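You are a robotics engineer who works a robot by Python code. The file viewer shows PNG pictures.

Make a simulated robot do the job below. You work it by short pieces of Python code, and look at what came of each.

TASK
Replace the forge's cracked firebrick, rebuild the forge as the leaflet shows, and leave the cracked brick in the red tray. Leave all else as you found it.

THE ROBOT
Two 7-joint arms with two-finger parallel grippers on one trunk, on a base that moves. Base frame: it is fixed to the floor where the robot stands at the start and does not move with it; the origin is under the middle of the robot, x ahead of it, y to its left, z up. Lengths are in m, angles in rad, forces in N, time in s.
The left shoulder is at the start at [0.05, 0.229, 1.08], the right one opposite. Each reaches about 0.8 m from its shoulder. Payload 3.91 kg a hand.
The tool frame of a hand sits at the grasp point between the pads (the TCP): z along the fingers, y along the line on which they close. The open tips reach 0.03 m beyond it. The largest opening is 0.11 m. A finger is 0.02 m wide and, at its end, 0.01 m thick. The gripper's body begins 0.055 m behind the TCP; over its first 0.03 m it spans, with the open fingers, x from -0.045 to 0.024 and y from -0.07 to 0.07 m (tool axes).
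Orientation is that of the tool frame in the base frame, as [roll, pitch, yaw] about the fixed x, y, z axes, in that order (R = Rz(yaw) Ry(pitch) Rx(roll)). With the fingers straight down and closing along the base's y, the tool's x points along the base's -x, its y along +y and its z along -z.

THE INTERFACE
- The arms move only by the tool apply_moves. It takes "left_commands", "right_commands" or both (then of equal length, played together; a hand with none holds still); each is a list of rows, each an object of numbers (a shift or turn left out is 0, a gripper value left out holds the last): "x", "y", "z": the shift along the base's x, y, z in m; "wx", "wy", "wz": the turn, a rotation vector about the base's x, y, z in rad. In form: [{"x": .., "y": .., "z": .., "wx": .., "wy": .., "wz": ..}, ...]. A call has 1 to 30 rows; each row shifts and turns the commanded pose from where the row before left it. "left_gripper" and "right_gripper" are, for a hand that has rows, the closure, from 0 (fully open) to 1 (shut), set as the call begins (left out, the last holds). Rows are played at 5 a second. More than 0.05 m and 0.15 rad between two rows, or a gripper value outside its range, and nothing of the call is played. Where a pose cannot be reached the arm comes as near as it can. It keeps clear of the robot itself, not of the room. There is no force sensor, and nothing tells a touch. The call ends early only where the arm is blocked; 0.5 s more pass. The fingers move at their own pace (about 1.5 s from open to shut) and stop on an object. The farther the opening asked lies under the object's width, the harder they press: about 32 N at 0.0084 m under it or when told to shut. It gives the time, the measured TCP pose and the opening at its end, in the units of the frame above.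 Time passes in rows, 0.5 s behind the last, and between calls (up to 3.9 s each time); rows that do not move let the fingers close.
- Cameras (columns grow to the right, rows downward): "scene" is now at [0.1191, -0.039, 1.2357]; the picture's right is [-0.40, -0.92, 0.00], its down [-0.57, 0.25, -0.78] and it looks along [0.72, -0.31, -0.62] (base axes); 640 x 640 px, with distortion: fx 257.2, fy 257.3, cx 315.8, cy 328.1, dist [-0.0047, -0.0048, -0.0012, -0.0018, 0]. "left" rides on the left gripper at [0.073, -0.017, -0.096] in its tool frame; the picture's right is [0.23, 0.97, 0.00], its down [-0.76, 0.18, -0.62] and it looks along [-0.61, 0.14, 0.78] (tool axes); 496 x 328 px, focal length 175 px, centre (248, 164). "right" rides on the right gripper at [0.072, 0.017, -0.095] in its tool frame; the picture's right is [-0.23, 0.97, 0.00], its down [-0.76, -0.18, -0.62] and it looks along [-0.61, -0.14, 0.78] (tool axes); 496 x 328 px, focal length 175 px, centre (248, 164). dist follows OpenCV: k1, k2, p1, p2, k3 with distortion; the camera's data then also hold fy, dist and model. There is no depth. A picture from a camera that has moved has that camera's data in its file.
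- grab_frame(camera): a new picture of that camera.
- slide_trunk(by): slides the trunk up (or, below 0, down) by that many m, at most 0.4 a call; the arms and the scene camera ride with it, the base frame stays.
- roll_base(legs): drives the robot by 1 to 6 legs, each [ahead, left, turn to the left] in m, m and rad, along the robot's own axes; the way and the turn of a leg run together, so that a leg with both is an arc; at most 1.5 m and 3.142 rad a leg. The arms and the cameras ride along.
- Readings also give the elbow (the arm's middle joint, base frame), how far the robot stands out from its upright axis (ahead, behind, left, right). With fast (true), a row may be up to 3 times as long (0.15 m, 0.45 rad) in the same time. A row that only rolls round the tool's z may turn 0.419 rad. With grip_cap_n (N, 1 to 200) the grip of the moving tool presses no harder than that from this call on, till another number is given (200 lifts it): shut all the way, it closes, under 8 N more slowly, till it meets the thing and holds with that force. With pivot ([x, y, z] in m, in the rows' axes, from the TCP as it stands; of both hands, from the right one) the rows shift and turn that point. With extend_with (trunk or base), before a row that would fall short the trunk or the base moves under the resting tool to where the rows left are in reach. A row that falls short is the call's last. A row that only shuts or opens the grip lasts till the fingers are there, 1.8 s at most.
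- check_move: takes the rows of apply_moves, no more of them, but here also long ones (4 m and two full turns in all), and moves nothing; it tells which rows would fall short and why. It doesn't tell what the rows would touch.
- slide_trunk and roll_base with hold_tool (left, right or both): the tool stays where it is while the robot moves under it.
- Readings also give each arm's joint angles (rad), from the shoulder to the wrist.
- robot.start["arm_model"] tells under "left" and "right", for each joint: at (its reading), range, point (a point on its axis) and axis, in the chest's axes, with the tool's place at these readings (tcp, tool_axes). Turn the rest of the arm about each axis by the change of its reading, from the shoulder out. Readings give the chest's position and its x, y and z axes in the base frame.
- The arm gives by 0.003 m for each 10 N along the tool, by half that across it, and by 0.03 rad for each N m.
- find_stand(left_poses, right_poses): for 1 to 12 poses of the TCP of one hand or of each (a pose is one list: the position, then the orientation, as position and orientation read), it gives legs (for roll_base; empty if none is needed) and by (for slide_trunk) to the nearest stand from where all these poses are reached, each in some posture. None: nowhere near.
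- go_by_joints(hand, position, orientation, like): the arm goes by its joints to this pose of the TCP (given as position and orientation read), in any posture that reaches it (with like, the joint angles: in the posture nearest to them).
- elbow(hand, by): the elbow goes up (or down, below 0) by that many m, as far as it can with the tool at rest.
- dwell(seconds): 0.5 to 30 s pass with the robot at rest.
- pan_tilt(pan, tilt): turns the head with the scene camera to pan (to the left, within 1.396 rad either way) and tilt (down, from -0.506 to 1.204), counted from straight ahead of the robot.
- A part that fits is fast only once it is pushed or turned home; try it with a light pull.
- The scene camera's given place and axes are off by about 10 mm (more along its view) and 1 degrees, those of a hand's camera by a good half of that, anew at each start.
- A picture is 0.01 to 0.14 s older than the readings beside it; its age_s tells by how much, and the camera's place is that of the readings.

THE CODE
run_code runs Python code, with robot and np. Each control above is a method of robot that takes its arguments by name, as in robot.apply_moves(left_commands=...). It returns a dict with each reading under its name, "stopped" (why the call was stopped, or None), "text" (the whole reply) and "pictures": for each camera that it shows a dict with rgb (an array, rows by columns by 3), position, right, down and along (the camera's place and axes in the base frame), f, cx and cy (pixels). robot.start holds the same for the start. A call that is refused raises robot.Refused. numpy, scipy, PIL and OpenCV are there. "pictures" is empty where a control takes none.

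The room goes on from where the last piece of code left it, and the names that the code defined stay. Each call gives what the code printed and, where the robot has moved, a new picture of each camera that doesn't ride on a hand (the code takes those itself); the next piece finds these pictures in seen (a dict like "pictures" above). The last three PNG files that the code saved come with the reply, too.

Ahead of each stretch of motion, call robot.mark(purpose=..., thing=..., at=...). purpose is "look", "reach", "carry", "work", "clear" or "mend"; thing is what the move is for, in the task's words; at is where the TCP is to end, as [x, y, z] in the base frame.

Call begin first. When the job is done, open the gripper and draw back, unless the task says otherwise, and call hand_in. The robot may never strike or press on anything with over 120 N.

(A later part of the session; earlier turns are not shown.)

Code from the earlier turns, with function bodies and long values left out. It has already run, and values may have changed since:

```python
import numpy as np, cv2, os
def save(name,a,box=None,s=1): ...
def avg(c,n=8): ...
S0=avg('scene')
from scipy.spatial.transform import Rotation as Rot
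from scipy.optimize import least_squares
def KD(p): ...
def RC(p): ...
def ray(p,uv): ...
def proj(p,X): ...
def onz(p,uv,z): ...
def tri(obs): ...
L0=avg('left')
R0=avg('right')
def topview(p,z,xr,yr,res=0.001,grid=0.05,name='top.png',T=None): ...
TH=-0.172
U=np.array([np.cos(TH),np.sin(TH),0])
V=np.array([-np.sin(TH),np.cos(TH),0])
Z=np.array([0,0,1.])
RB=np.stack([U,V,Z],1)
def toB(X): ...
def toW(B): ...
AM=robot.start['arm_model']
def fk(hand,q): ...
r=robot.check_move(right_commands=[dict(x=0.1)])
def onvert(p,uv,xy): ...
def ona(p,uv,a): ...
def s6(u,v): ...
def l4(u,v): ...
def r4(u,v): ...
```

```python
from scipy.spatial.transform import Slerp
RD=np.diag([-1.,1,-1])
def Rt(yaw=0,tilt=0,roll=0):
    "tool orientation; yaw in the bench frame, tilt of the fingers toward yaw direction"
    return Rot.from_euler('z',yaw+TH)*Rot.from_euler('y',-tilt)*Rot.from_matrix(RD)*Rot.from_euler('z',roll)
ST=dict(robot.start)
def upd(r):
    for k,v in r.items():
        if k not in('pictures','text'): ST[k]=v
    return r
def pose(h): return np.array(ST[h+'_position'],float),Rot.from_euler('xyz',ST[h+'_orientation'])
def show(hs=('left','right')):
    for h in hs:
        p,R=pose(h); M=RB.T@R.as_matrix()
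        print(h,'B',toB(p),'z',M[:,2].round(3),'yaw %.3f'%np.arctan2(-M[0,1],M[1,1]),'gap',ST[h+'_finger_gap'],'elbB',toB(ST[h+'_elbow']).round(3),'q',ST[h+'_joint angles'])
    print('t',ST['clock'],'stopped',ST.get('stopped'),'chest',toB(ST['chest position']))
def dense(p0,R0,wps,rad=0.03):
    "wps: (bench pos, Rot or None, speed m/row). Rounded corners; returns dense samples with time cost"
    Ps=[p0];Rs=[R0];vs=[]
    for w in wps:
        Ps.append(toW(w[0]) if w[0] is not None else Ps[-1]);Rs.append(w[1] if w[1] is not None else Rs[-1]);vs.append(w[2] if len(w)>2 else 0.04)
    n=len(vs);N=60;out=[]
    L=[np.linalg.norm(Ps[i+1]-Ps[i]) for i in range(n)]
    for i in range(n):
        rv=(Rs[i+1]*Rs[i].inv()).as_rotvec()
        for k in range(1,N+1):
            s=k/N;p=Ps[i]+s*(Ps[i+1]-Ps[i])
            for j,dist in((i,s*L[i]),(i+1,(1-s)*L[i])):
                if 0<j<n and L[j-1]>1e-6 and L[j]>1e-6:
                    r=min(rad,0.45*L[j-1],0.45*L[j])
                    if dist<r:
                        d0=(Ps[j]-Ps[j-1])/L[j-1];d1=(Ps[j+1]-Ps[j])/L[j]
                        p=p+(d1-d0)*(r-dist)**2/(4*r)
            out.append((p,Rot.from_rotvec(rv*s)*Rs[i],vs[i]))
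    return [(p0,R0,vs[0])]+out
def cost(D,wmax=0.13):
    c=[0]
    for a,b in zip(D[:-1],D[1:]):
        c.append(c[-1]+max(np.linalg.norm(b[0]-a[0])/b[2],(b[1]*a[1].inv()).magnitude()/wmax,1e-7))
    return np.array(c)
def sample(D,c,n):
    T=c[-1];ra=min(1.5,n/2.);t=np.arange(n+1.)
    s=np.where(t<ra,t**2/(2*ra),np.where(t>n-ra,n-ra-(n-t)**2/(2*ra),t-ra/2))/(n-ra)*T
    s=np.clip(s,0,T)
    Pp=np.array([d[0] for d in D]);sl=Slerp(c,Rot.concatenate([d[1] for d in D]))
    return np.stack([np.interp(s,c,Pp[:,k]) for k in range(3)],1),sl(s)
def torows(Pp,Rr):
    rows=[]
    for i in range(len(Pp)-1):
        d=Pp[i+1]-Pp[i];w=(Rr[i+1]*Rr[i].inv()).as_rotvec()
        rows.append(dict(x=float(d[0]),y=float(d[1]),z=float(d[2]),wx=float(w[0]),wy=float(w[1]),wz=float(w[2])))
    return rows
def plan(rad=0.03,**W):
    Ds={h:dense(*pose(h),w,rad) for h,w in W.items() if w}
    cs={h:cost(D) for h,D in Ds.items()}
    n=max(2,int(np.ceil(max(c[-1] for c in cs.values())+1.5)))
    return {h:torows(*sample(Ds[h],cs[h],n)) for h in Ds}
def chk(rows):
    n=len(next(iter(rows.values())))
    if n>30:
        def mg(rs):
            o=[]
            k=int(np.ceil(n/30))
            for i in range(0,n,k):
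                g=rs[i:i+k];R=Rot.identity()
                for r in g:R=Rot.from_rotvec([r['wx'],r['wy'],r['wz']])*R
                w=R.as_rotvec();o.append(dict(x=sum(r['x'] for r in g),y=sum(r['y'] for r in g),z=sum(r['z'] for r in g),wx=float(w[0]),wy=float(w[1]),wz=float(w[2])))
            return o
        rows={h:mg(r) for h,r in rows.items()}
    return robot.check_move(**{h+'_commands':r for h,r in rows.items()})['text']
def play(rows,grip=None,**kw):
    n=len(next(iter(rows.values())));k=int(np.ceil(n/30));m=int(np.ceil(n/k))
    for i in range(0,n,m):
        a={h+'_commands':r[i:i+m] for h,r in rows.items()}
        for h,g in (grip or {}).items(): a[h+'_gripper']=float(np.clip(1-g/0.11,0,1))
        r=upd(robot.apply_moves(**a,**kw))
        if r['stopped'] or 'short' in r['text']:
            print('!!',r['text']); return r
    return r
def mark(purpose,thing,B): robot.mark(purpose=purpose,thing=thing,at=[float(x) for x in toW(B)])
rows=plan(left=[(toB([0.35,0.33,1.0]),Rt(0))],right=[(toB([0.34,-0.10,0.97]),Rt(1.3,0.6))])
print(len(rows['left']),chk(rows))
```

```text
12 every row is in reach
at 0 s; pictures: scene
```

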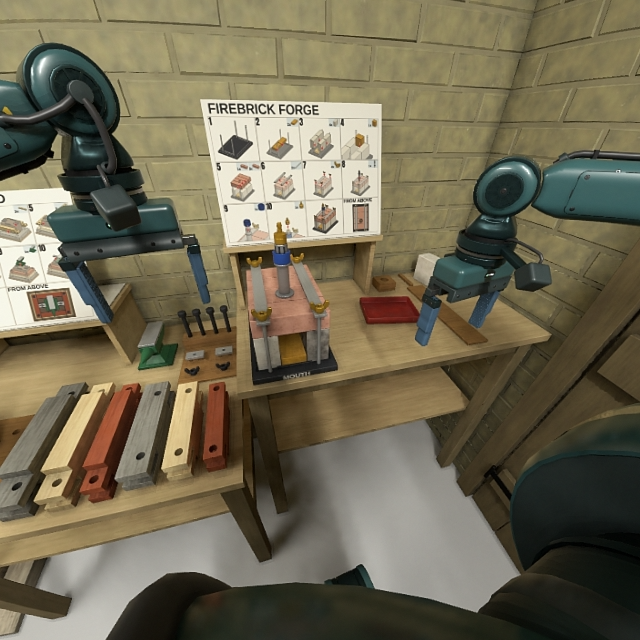

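```python
robot.mark(purpose='reach',thing='forge',at=[0.34,-0.10,0.97])
r=play(rows,grip=dict(right=0.06,left=0.06));print(r['text']);show()
robot.mark(purpose='reach',thing='forge',at=[0.34,-0.10,1.07])
r=upd(robot.slide_trunk(by=0.1));show();print(ST['stands out'])
```

```text
clock: 2.9
left_position: [0.3502, 0.3308, 0.9991]
left_orientation: [3.141, -0.002, 2.966]
left_finger_gap: 0.0596
left_joint angles: [1.847, 1.335, -1.489, 2.11, -1.328, 1.838, -2.508]
left_elbow: [0.1368, 0.5285, 1.108]
right_position: [0.3394, -0.0995, 0.9679]
right_orientation: [3.14, 0.599, -2.01]
right_finger_gap: 0.0603
right_joint angles: [-0.628, 2.304, 0.744, 2.429, 1.822, -0.539, 0.206]
right_elbow: [0.1912, -0.4491, 1.2471]
left joints allow a turn about the tool's z of: [0.349, -5.411]
right joints allow a turn about the tool's z of: [3.142, -3.316]
trunk travel left (down, up): [-0.3, 0.203]
robot x, y, heading: [0.0027, 0.0027, -0.0]
stands out: [0.399, 0.295, 0.589, 0.521]
chest position: [0.0002, 0.0006, 1.079]
chest axes: [[1.0, -0.0001, -0.0001], [0.0001, 1.0, 0.0001], [0.0001, -0.0001, 1.0]]
head pan, tilt: [-0.41, 0.668]
left B [0.2884 0.3859 0.9991] z [-0.002  0.001 -1.   ] yaw -0.004 gap 0.0596 elbB [0.044 0.544 1.108] q [1.847, 1.335, -1.489, 2.11, -1.328, 1.838, -2.508]
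right B [ 0.3514 -0.0399  0.9679] z [ 0.147  0.544 -0.826] yaw 1.304 gap 0.0603 elbB [ 0.265 -0.41   1.247] q [-0.628, 2.304, 0.744, 2.429, 1.822, -0.539, 0.206]
t 2.9 stopped None chest [0.0001 0.0006 1.079 ]
left B [0.2897 0.3862 1.0989] z [-0.002 -0.002 -1.   ] yaw -0.002 gap 0.0596 elbB [0.044 0.54  1.209] q [1.892, 1.337, -1.541, 2.108, -1.323, 1.826, -2.51]
right B [ 0.352  -0.0405  1.0676] z [ 0.145  0.542 -0.828] yaw 1.305 gap 0.0603 elbB [ 0.262 -0.412  1.347] q [-0.639, 2.299, 0.75, 2.428, 1.817, -0.546, 0.211]
t 4.7 stopped None chest [ 0.0007 -0.001   1.1802]
[0.399, 0.295, 0.589, 0.522]
at 5 s; pictures: scene
```

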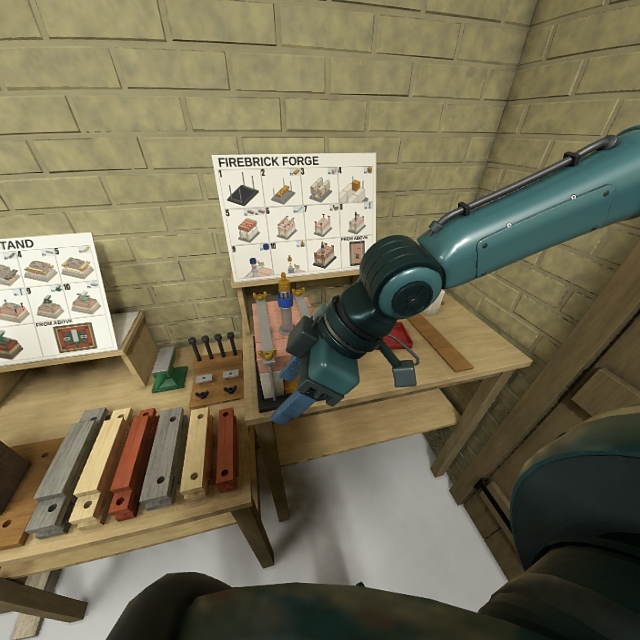

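```python
S1=avg('scene',3)
def vline(obs):
    A=[];b=[]
    for p,uv in obs:
        o,d=ray(p,uv);n=np.array([-d[1],d[0]]);n/=np.linalg.norm(n);A.append(n);b.append(n@o[:2])
    x=np.linalg.lstsq(np.array(A),np.array(b),rcond=None)[0];return toB([x[0],x[1],0])
print('far edge',vline([(S0,(400+778/4,300)),(R0,(0,293/2))]),'near edge',vline([(S0,(400+955/4,310)),(R0,(0,205/2))]))
print(toB(onz(S0,(457,481),0)),toB(onz(S0,(466,496),0)),toB(onz(R0,(335/2,128/2),0)),toB(onz(R0,(331/2,100/2),0)))
print(tri([(S0,(340+1057/5,230+522/5)),(S1,(532,360))]))
print(toB(onz(R0,(66/2,313/2),0.78)),toB(onz(S1,(532,360),0.78)))
save('a.png',S1['rgb'],(400,240,640,560),4)
```

```text
far edge [ 0.533  -0.9358  0.    ] near edge [ 0.4585 -0.9891  0.    ]
[ 0.4291 -0.7389  0.    ] [ 0.3679 -0.7381  0.    ] [ 0.474  -0.7558  0.    ] [ 0.4102 -0.7443  0.    ]
(array([ 0.3528, -0.8446,  0.7897]), [array([-0.3, -0.1]), array([0.3, 0.2])])
[ 0.5292 -0.7879  0.78  ] [ 0.4993 -0.7848  0.78  ]
at 5 s; pictures: a.png
```

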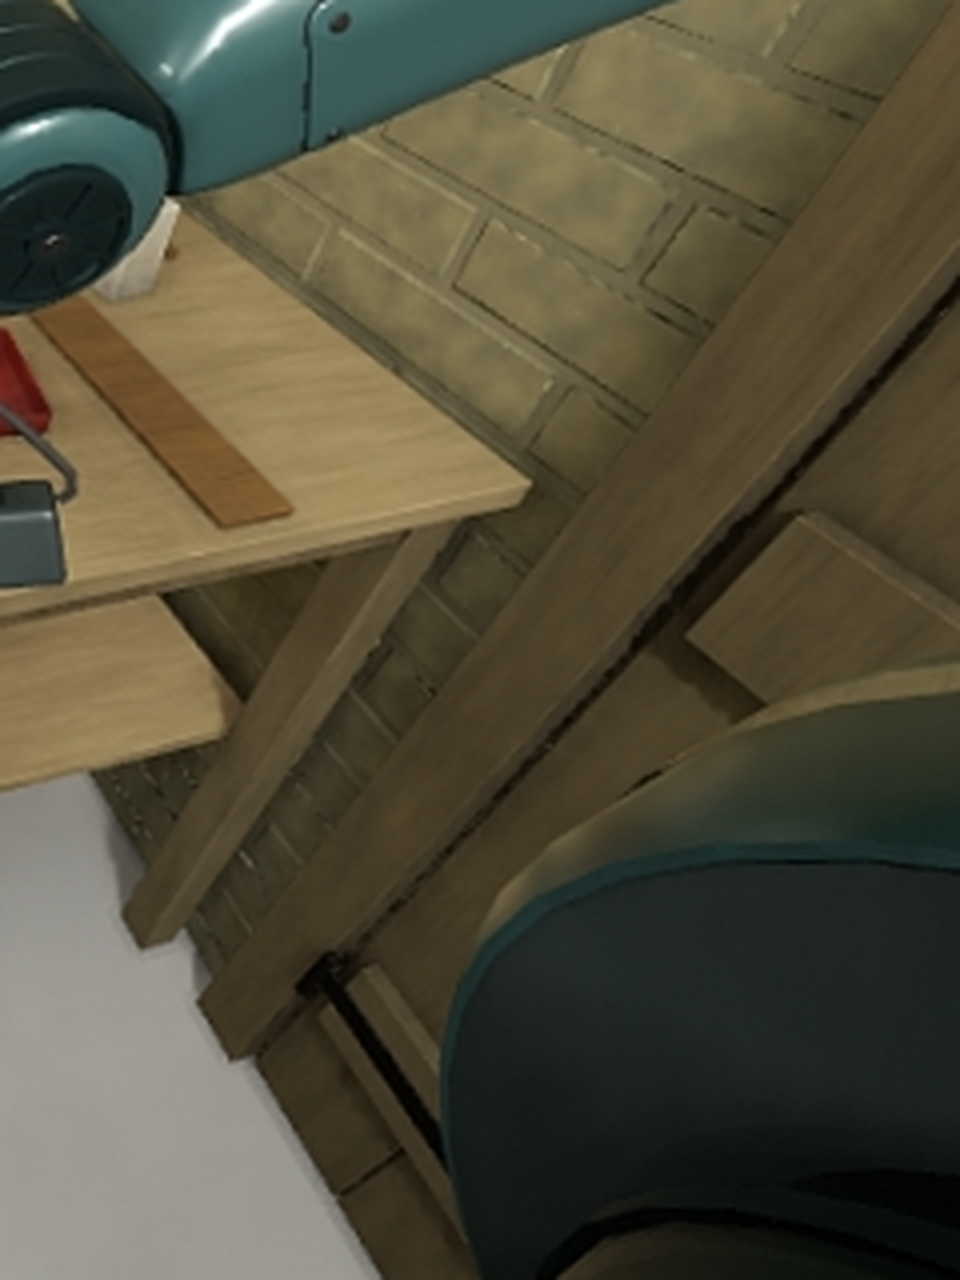

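```python
robot.mark(purpose='reach',thing='forge',at=[0.34,-0.10,1.07])
r=upd(robot.elbow(hand='right',by=-0.36));print(r['text'][:100]);show(['right']);print(ST['stands out'])
```

```text
clock: 5.9
left_position: [0.3515, 0.3308, 1.0993]
left_orientation: [-3.14, -0.002, 2.968]
left_fin
right B [ 0.3522 -0.0408  1.0676] z [ 0.148  0.544 -0.826] yaw 1.301 gap 0.0603 elbB [ 0.292 -0.439  1.249] q [-1.136, 2.114, 1.304, 2.428, 1.635, -0.897, 0.293]
t 5.9 stopped None chest [ 0.0007 -0.0012  1.1797]
[0.4, 0.295, 0.588, 0.547]
at 6 s; pictures: scene
```

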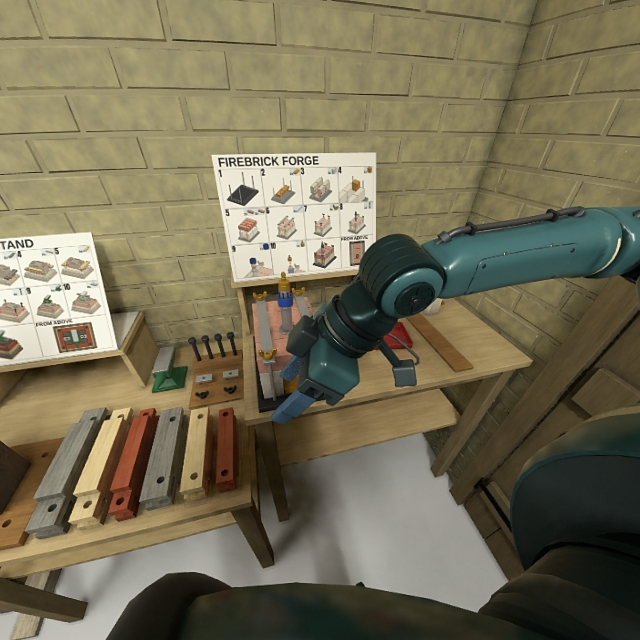

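```python
def ik(hand,pW,R,q0,chest=None,elz=None,wq=0.02):
    chest=np.array(ST['chest position']) if chest is None else np.array(chest)
    rg=np.array(AM[hand]['range']);q0=np.clip(q0,rg[:,0]+0.021,rg[:,1]-0.021)
    def f(q):
        p,Rm,pts,_=fk(hand,q)
        e=[10*(p+chest-pW),3*(Rot.from_matrix(Rm)*R.inv()).as_rotvec(),wq*0.1*(q-q0)]
        if elz is not None: e.append([0.15*(pts[3][2]+chest[2]-elz)])
        return np.concatenate(e)
    s=least_squares(f,q0,bounds=(rg[:,0]+0.02,rg[:,1]-0.02))
    p,Rm,pts,_=fk(hand,s.x)
    return s.x,np.linalg.norm(p+chest-pW),pts[3]+chest
p,R=pose('right')
for ez in [1.15,1.1,1.05,1.0,0.95]:
    q,e,el=ik('right',p,R,np.array([1.2,0.9,-1.2,2.3,1.3,-1.2,0.3]),elz=ez);print(ez,q.round(2),round(e,4),toB(el).round(3))
CH=toW([0.26,-0.235,1.18])
q0=np.array([1.2,0.9,-1.2,2.3,1.3,-1.2,0.3])
for n,B,R_ in [('burner',[0.632,-0.069,0.98],Rt(1.3,1.05)),('burnerUp',[0.632,-0.069,1.06],Rt(1.3,1.05)),('standUp',[0.872,-0.456,0.95],Rt(0.5,1.05)),('stand',[0.872,-0.456,0.86],Rt(0.5,1.05)),
   ('wall',[0.604,-0.124,0.885],Rt(0)),('wallUp',[0.604,-0.124,1.05],Rt(0)),('tray',[0.725,-0.40,0.87],Rt(0)),('spare',[0.89,-0.63,0.87],Rt(0)),('spareUp',[0.87,-0.63,0.95],Rt(0)),('roof1',[0.575,-0.069,0.93],Rt(np.pi/2)),('park',[0.58,-0.3,0.82],Rt(np.pi/2))]:
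    q,e,el=ik('right',toW(B),R_,q0,chest=CH,elz=0.9);q0=q;print(n,q.round(2),round(e,4),toB(el).round(3))
```

```text
1.15 [ 1.36  1.   -1.15  2.43  1.52 -1.24  0.3 ] 0.0 [ 0.31  -0.435  1.15 ]
1.1 [ 1.11  0.91 -0.87  2.43  1.46 -1.42  0.28] 0.0 [ 0.314 -0.418  1.1  ]
1.05 [ 0.91  0.77 -0.64  2.43  1.4  -1.61  0.25] 0.0 [ 0.314 -0.39   1.051]
1.0 [ 0.76  0.58 -0.46  2.43  1.31 -1.83  0.21] 0.0 [ 0.31  -0.345  1.002]
0.95 [ 0.69  0.44 -0.36  2.43  1.24 -1.99  0.16] 0.0 [ 0.303 -0.308  0.973]
burner [ 0.42  0.13 -0.78  2.08  0.58 -1.19 -0.09] 0.0 [ 0.489 -0.454  0.903]
burnerUp [ 0.41 -0.21 -0.55  2.14  0.49 -1.59 -0.24] 0.0 [ 0.469 -0.356  0.91 ]
standUp [ 0.29  0.27  0.26  1.8   0.71 -1.2  -0.48] 0.0 [ 0.464 -0.52   0.9  ]
stand [ 0.16  0.37  0.11  1.62  0.83 -0.86 -0.53] 0.0 [ 0.433 -0.555  0.899]
wall [ 0.79  0.02 -1.11  1.72  0.77 -1.99  1.5 ] 0.0 [ 0.569 -0.402  0.967]
wallUp [ 1.36  0.05 -1.17  1.76  1.42 -1.99  1.8 ] 0.0 [ 0.648 -0.397  1.121]
tray [ 0.48  0.56 -0.46  1.85  0.76 -1.99  0.76] 0.0 [ 0.513 -0.584  0.952]
spare [ 0.93  0.42  0.26  0.75  0.03 -1.74 -0.31] 0.0 [ 0.605 -0.539  1.028]
spareUp [ 0.91  0.57  0.02  1.02  0.35 -1.99 -0.16] 0.0 [ 0.592 -0.579  1.036]
roof1 [ 0.95 -0.14 -1.19  1.62  0.92 -1.99  0.1 ] 0.0 [ 0.587 -0.349  1.01 ]
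park [ 0.25  0.43 -0.76  2.15  0.53 -1.99 -0.43] 0.0 [ 0.453 -0.551  0.905]
at 6 s; pictures: none, as the robot has not moved
```

```python
p,R=pose('right')
tgt=toW([0.365,-0.045,1.05]);Rr=Rt(1.3,0.8)
q,e,el=ik('right',tgt,Rr,np.array([0.76,0.58,-0.46,2.43,1.31,-1.83,0.21]),elz=0.97);print(q,e,toB(el))
robot.mark(purpose='reach',thing='forge',at=tgt.tolist())
r=upd(robot.go_by_joints(hand='right',position=tgt.tolist(),orientation=Rr.as_euler('xyz').tolist(),like=q.tolist()));show();print(ST['stands out'])
```

```text
[ 0.5013  0.6553 -0.3153  2.4556  1.2482 -1.5782  0.0059] 1.2108792361181896e-07 [ 0.2553 -0.3762  0.97  ]
left B [0.2894 0.3848 1.0994] z [-0.002  0.001 -1.   ] yaw -0.002 gap 0.0596 elbB [0.046 0.541 1.207] q [1.854, 1.333, -1.491, 2.105, -1.325, 1.84, -2.506]
right B [ 0.3656 -0.0459  1.0489] z [ 0.194  0.692 -0.695] yaw 1.297 gap 0.0603 elbB [ 0.267 -0.455  1.088] q [0.895, 1.072, -0.819, 2.454, 1.382, -1.094, 0.131]
t 10.3 stopped None chest [ 0.0007 -0.0008  1.1787]
[0.401, 0.295, 0.589, 0.56]
at 10 s; pictures: scene
```

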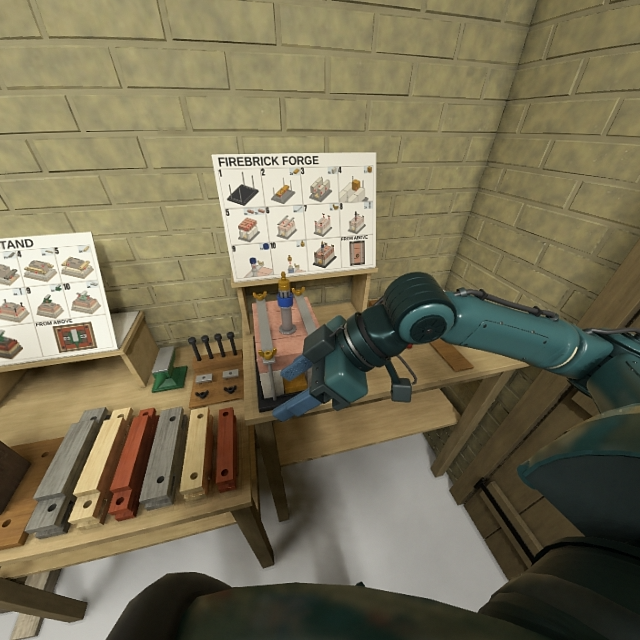

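```python
r=upd(robot.elbow(hand='right',by=-0.16));show(['right']);print(ST['stands out'])
```

```text
right B [ 0.3657 -0.0461  1.0486] z [ 0.194  0.695 -0.692] yaw 1.296 gap 0.0603 elbB [ 0.243 -0.313  0.924] q [0.424, 0.405, -0.164, 2.452, 1.159, -1.824, -0.094]
t 11.9 stopped None chest [ 0.0008 -0.0005  1.1787]
[0.401, 0.295, 0.589, 0.409]
at 12 s; pictures: scene
```

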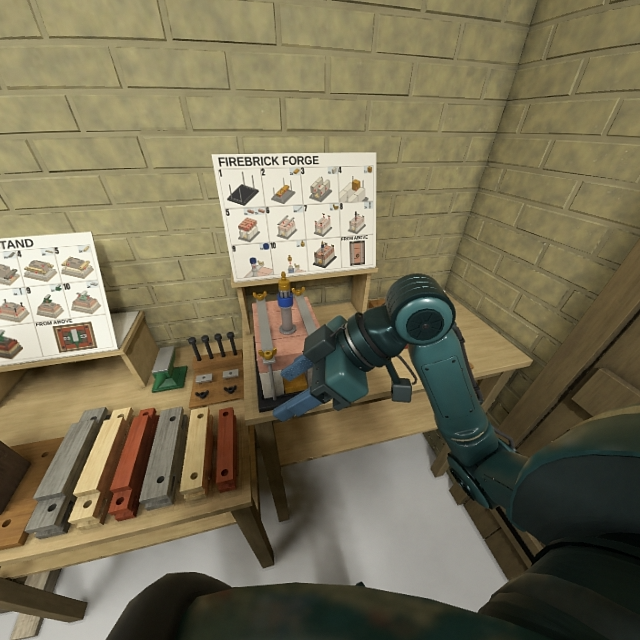

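```python
mark('reach','forge',[0.626,-0.286,1.049])
r=upd(robot.roll_base(legs=[[0.08,-0.265,0],[0.135,-0.018,0]]));print(r['text']);show()
S2=avg('scene');L2=avg('left',4);R2=avg('right',4)
save('l.png',L2['rgb'],None,2);save('r.png',R2['rgb'],None,2)
```

```text
clock: 16.1
left_position: [0.5674, 0.0482, 1.0993]
left_orientation: [-3.141, -0.002, 2.969]
left_finger_gap: 0.0596
left_joint angles: [1.854, 1.333, -1.492, 2.107, -1.325, 1.84, -2.506]
left_elbow: [0.3537, 0.244, 1.2059]
right_position: [0.5698, -0.388, 1.0505]
right_orientation: [3.138, 0.805, -2.016]
right_finger_gap: 0.0603
right_joint angles: [0.429, 0.408, -0.169, 2.454, 1.157, -1.82, -0.091]
right_elbow: [0.404, -0.6313, 0.9294]
trunk travel left (down, up): [-0.399, 0.104]
robot x, y, heading: [0.2184, -0.2821, 0.0]
stands out: [0.401, 0.295, 0.589, 0.41]
chest position: [0.217, -0.282, 1.1787]
chest axes: [[1.0, 0.0015, -0.0002], [-0.0015, 1.0, 0.0], [0.0002, 0.0, 1.0]]
head pan, tilt: [-0.41, 0.668]
left B [0.5508 0.1446 1.0993] z [-0.002 -0.001 -1.   ] yaw -0.001 gap 0.0596 elbB [0.307 0.301 1.206] q [1.854, 1.333, -1.492, 2.107, -1.325, 1.84, -2.506]
right B [ 0.6278 -0.2848  1.0505] z [ 0.191  0.695 -0.693] yaw 1.300 gap 0.0603 elbB [ 0.506 -0.553  0.929] q [0.429, 0.408, -0.169, 2.454, 1.157, -1.82, -0.091]
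t 16.1 stopped None chest [ 0.2621 -0.2407  1.1787]
at 16 s; pictures: scene, l.png, r.png
```

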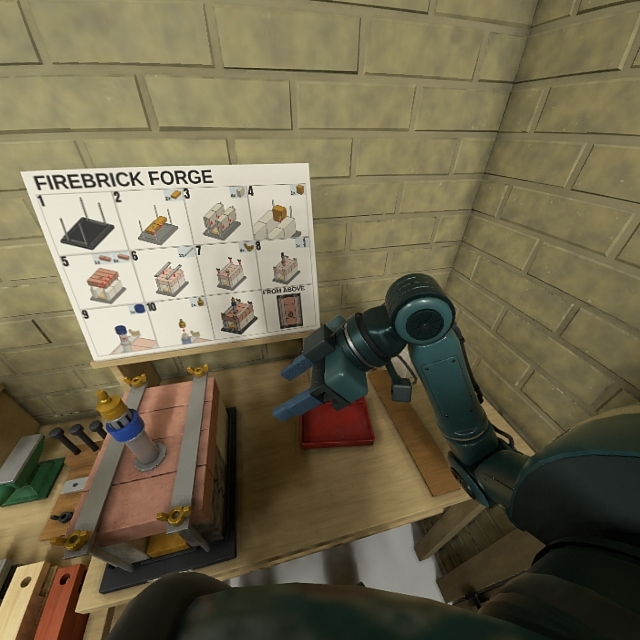

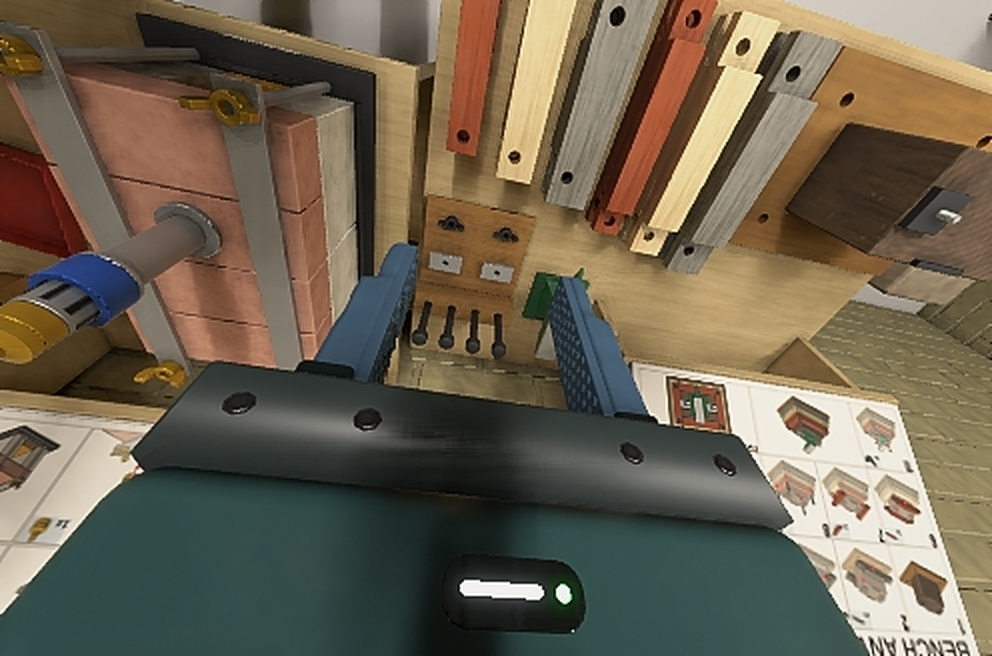

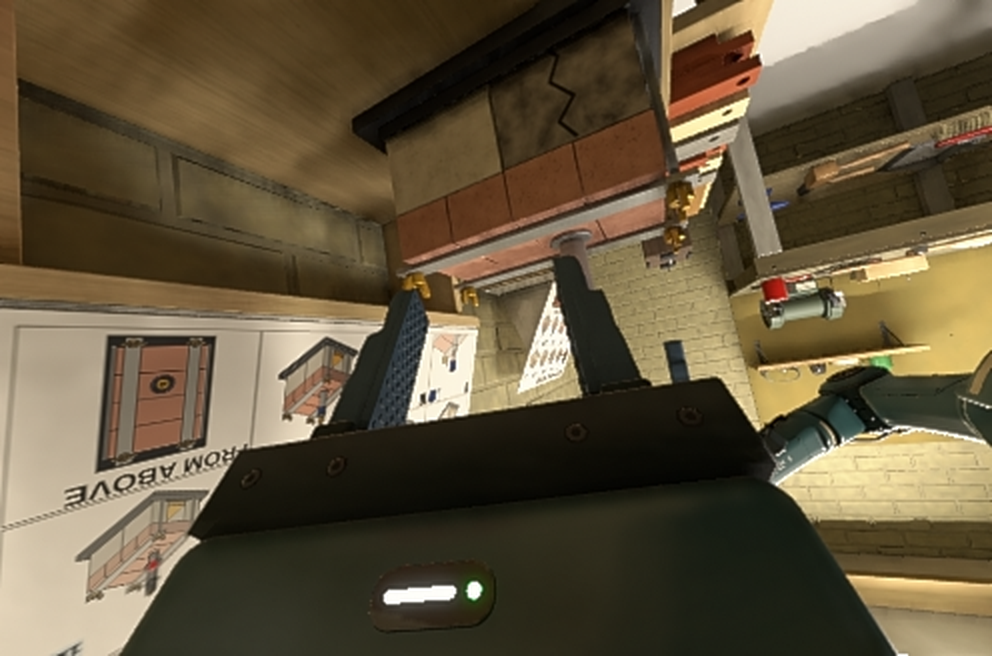

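```python
src=np.float32([[21,171],[310,163],[320,328],[94,361]]);dst=np.float32([[0,0],[1500,0],[1500,1100],[0,1100]])
H=cv2.getPerspectiveTransform(src,dst)
im=cv2.warpPerspective(S2['rgb'],H,(1500,1100),flags=cv2.INTER_LANCZOS4)
im=cv2.addWeighted(im,1.8,cv2.GaussianBlur(im,(0,0),5),-0.8,0)
save('leaf.png',im)
save('a.png',S2['rgb'],(40,350,250,600),5)
save('r.png',R2['rgb'],(160,0,380,150),6)
```

```text
at 16 s; pictures: leaf.png, a.png, r.png
```

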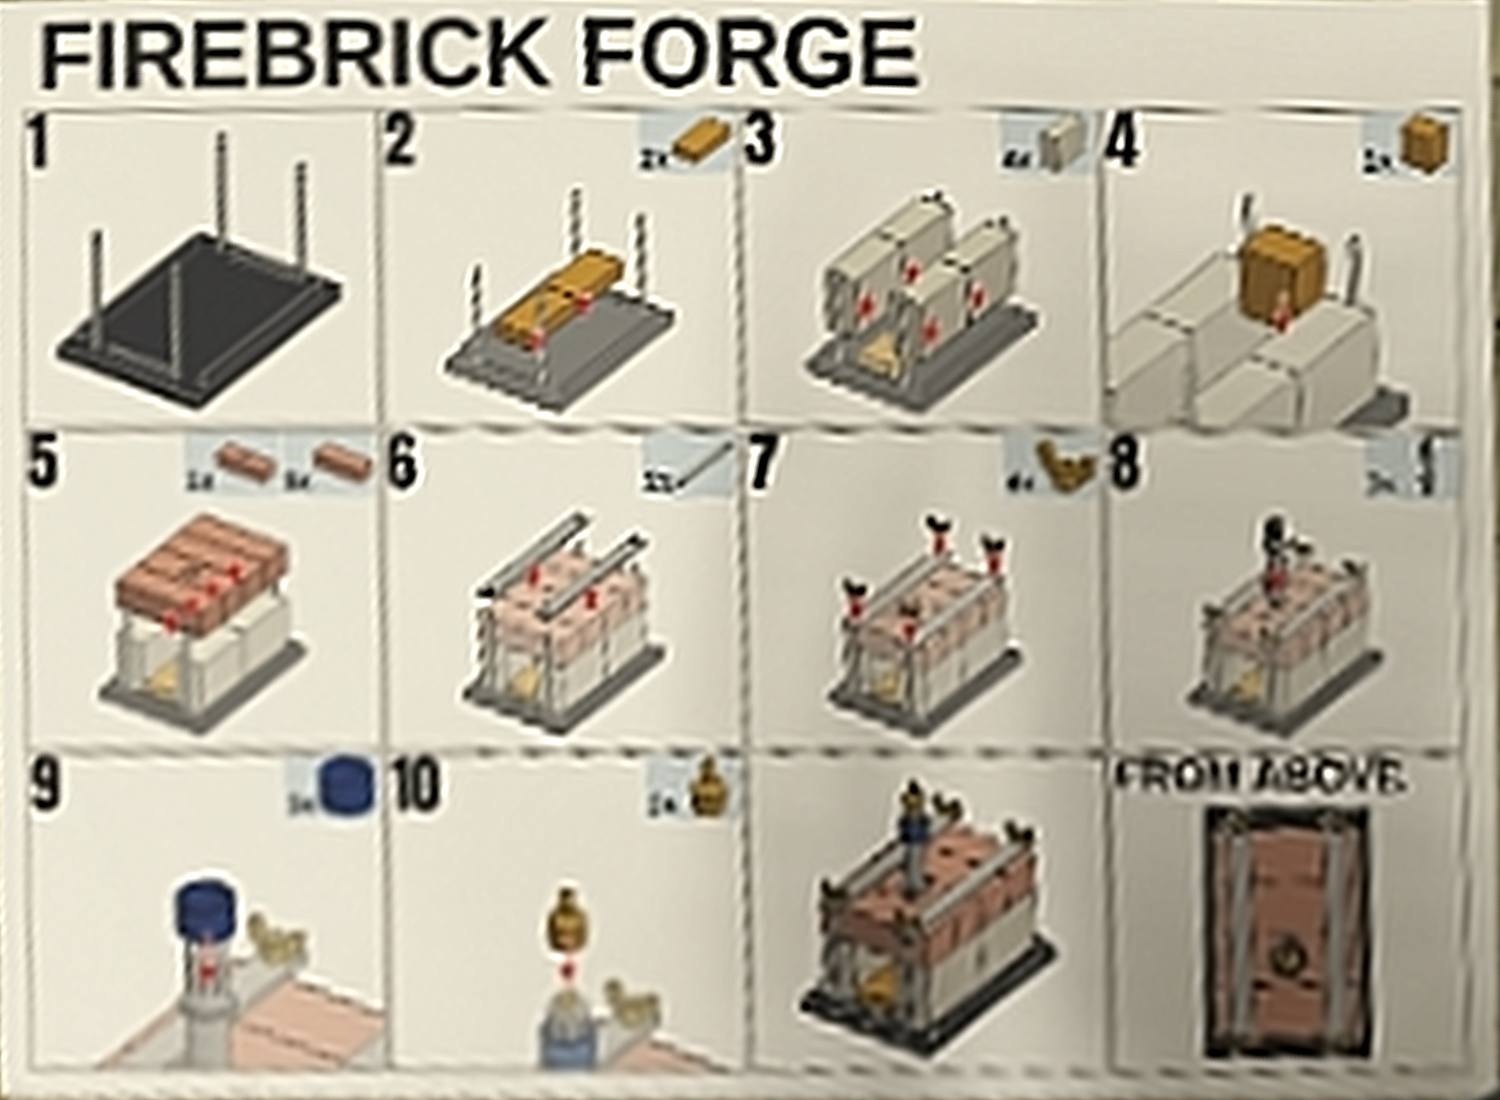

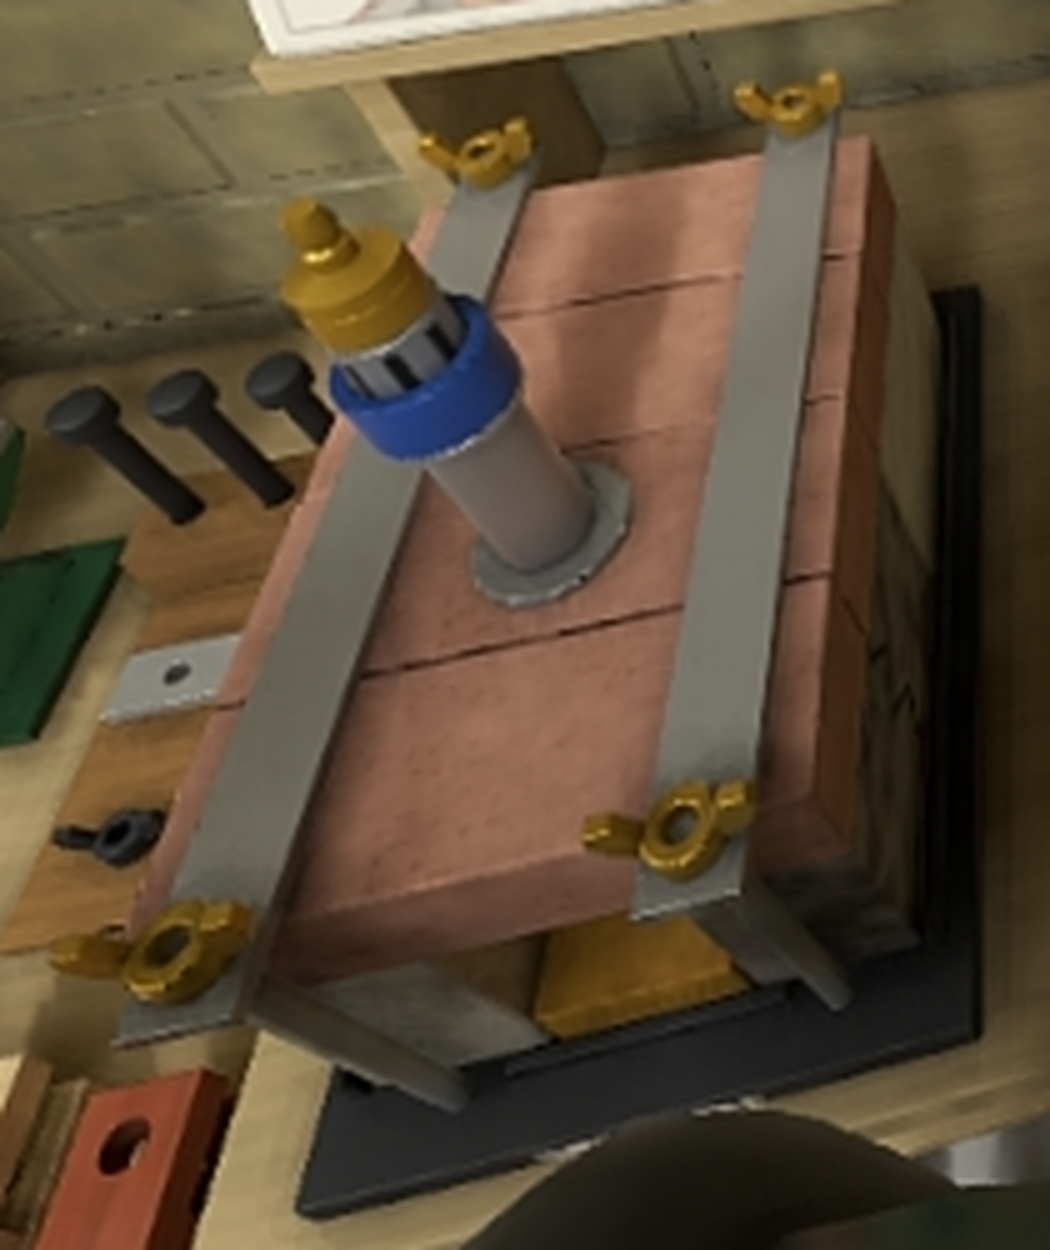

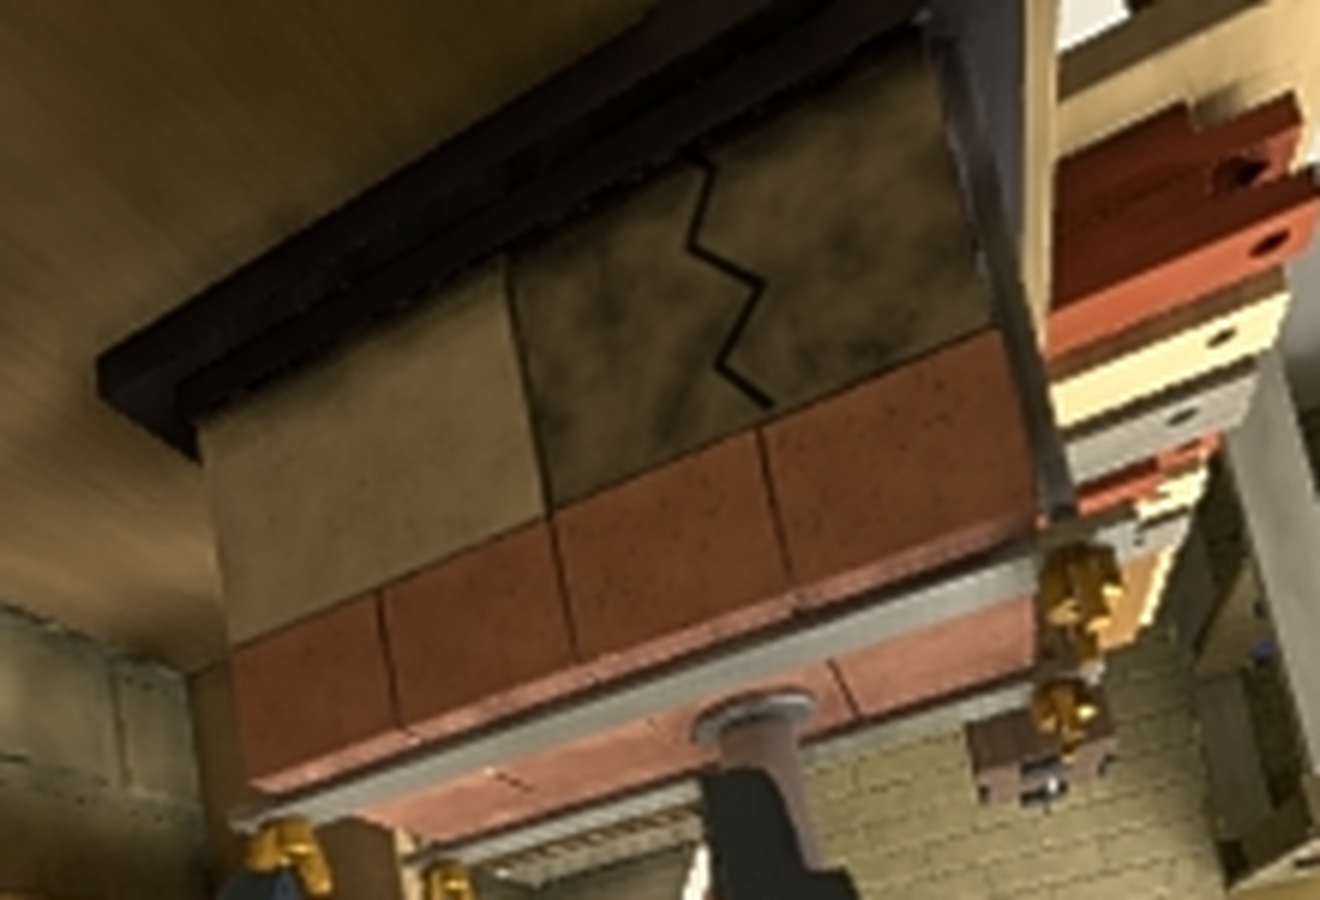

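```python
save('l.png',L2['rgb'],(0,0,210,210),6)
save('l0.png',L0['rgb'],(0,25,210,235),6)
save('s1.png',S1['rgb'],(235,260,335,420),8)
```

```text
at 16 s; pictures: l.png, l0.png, s1.png
```

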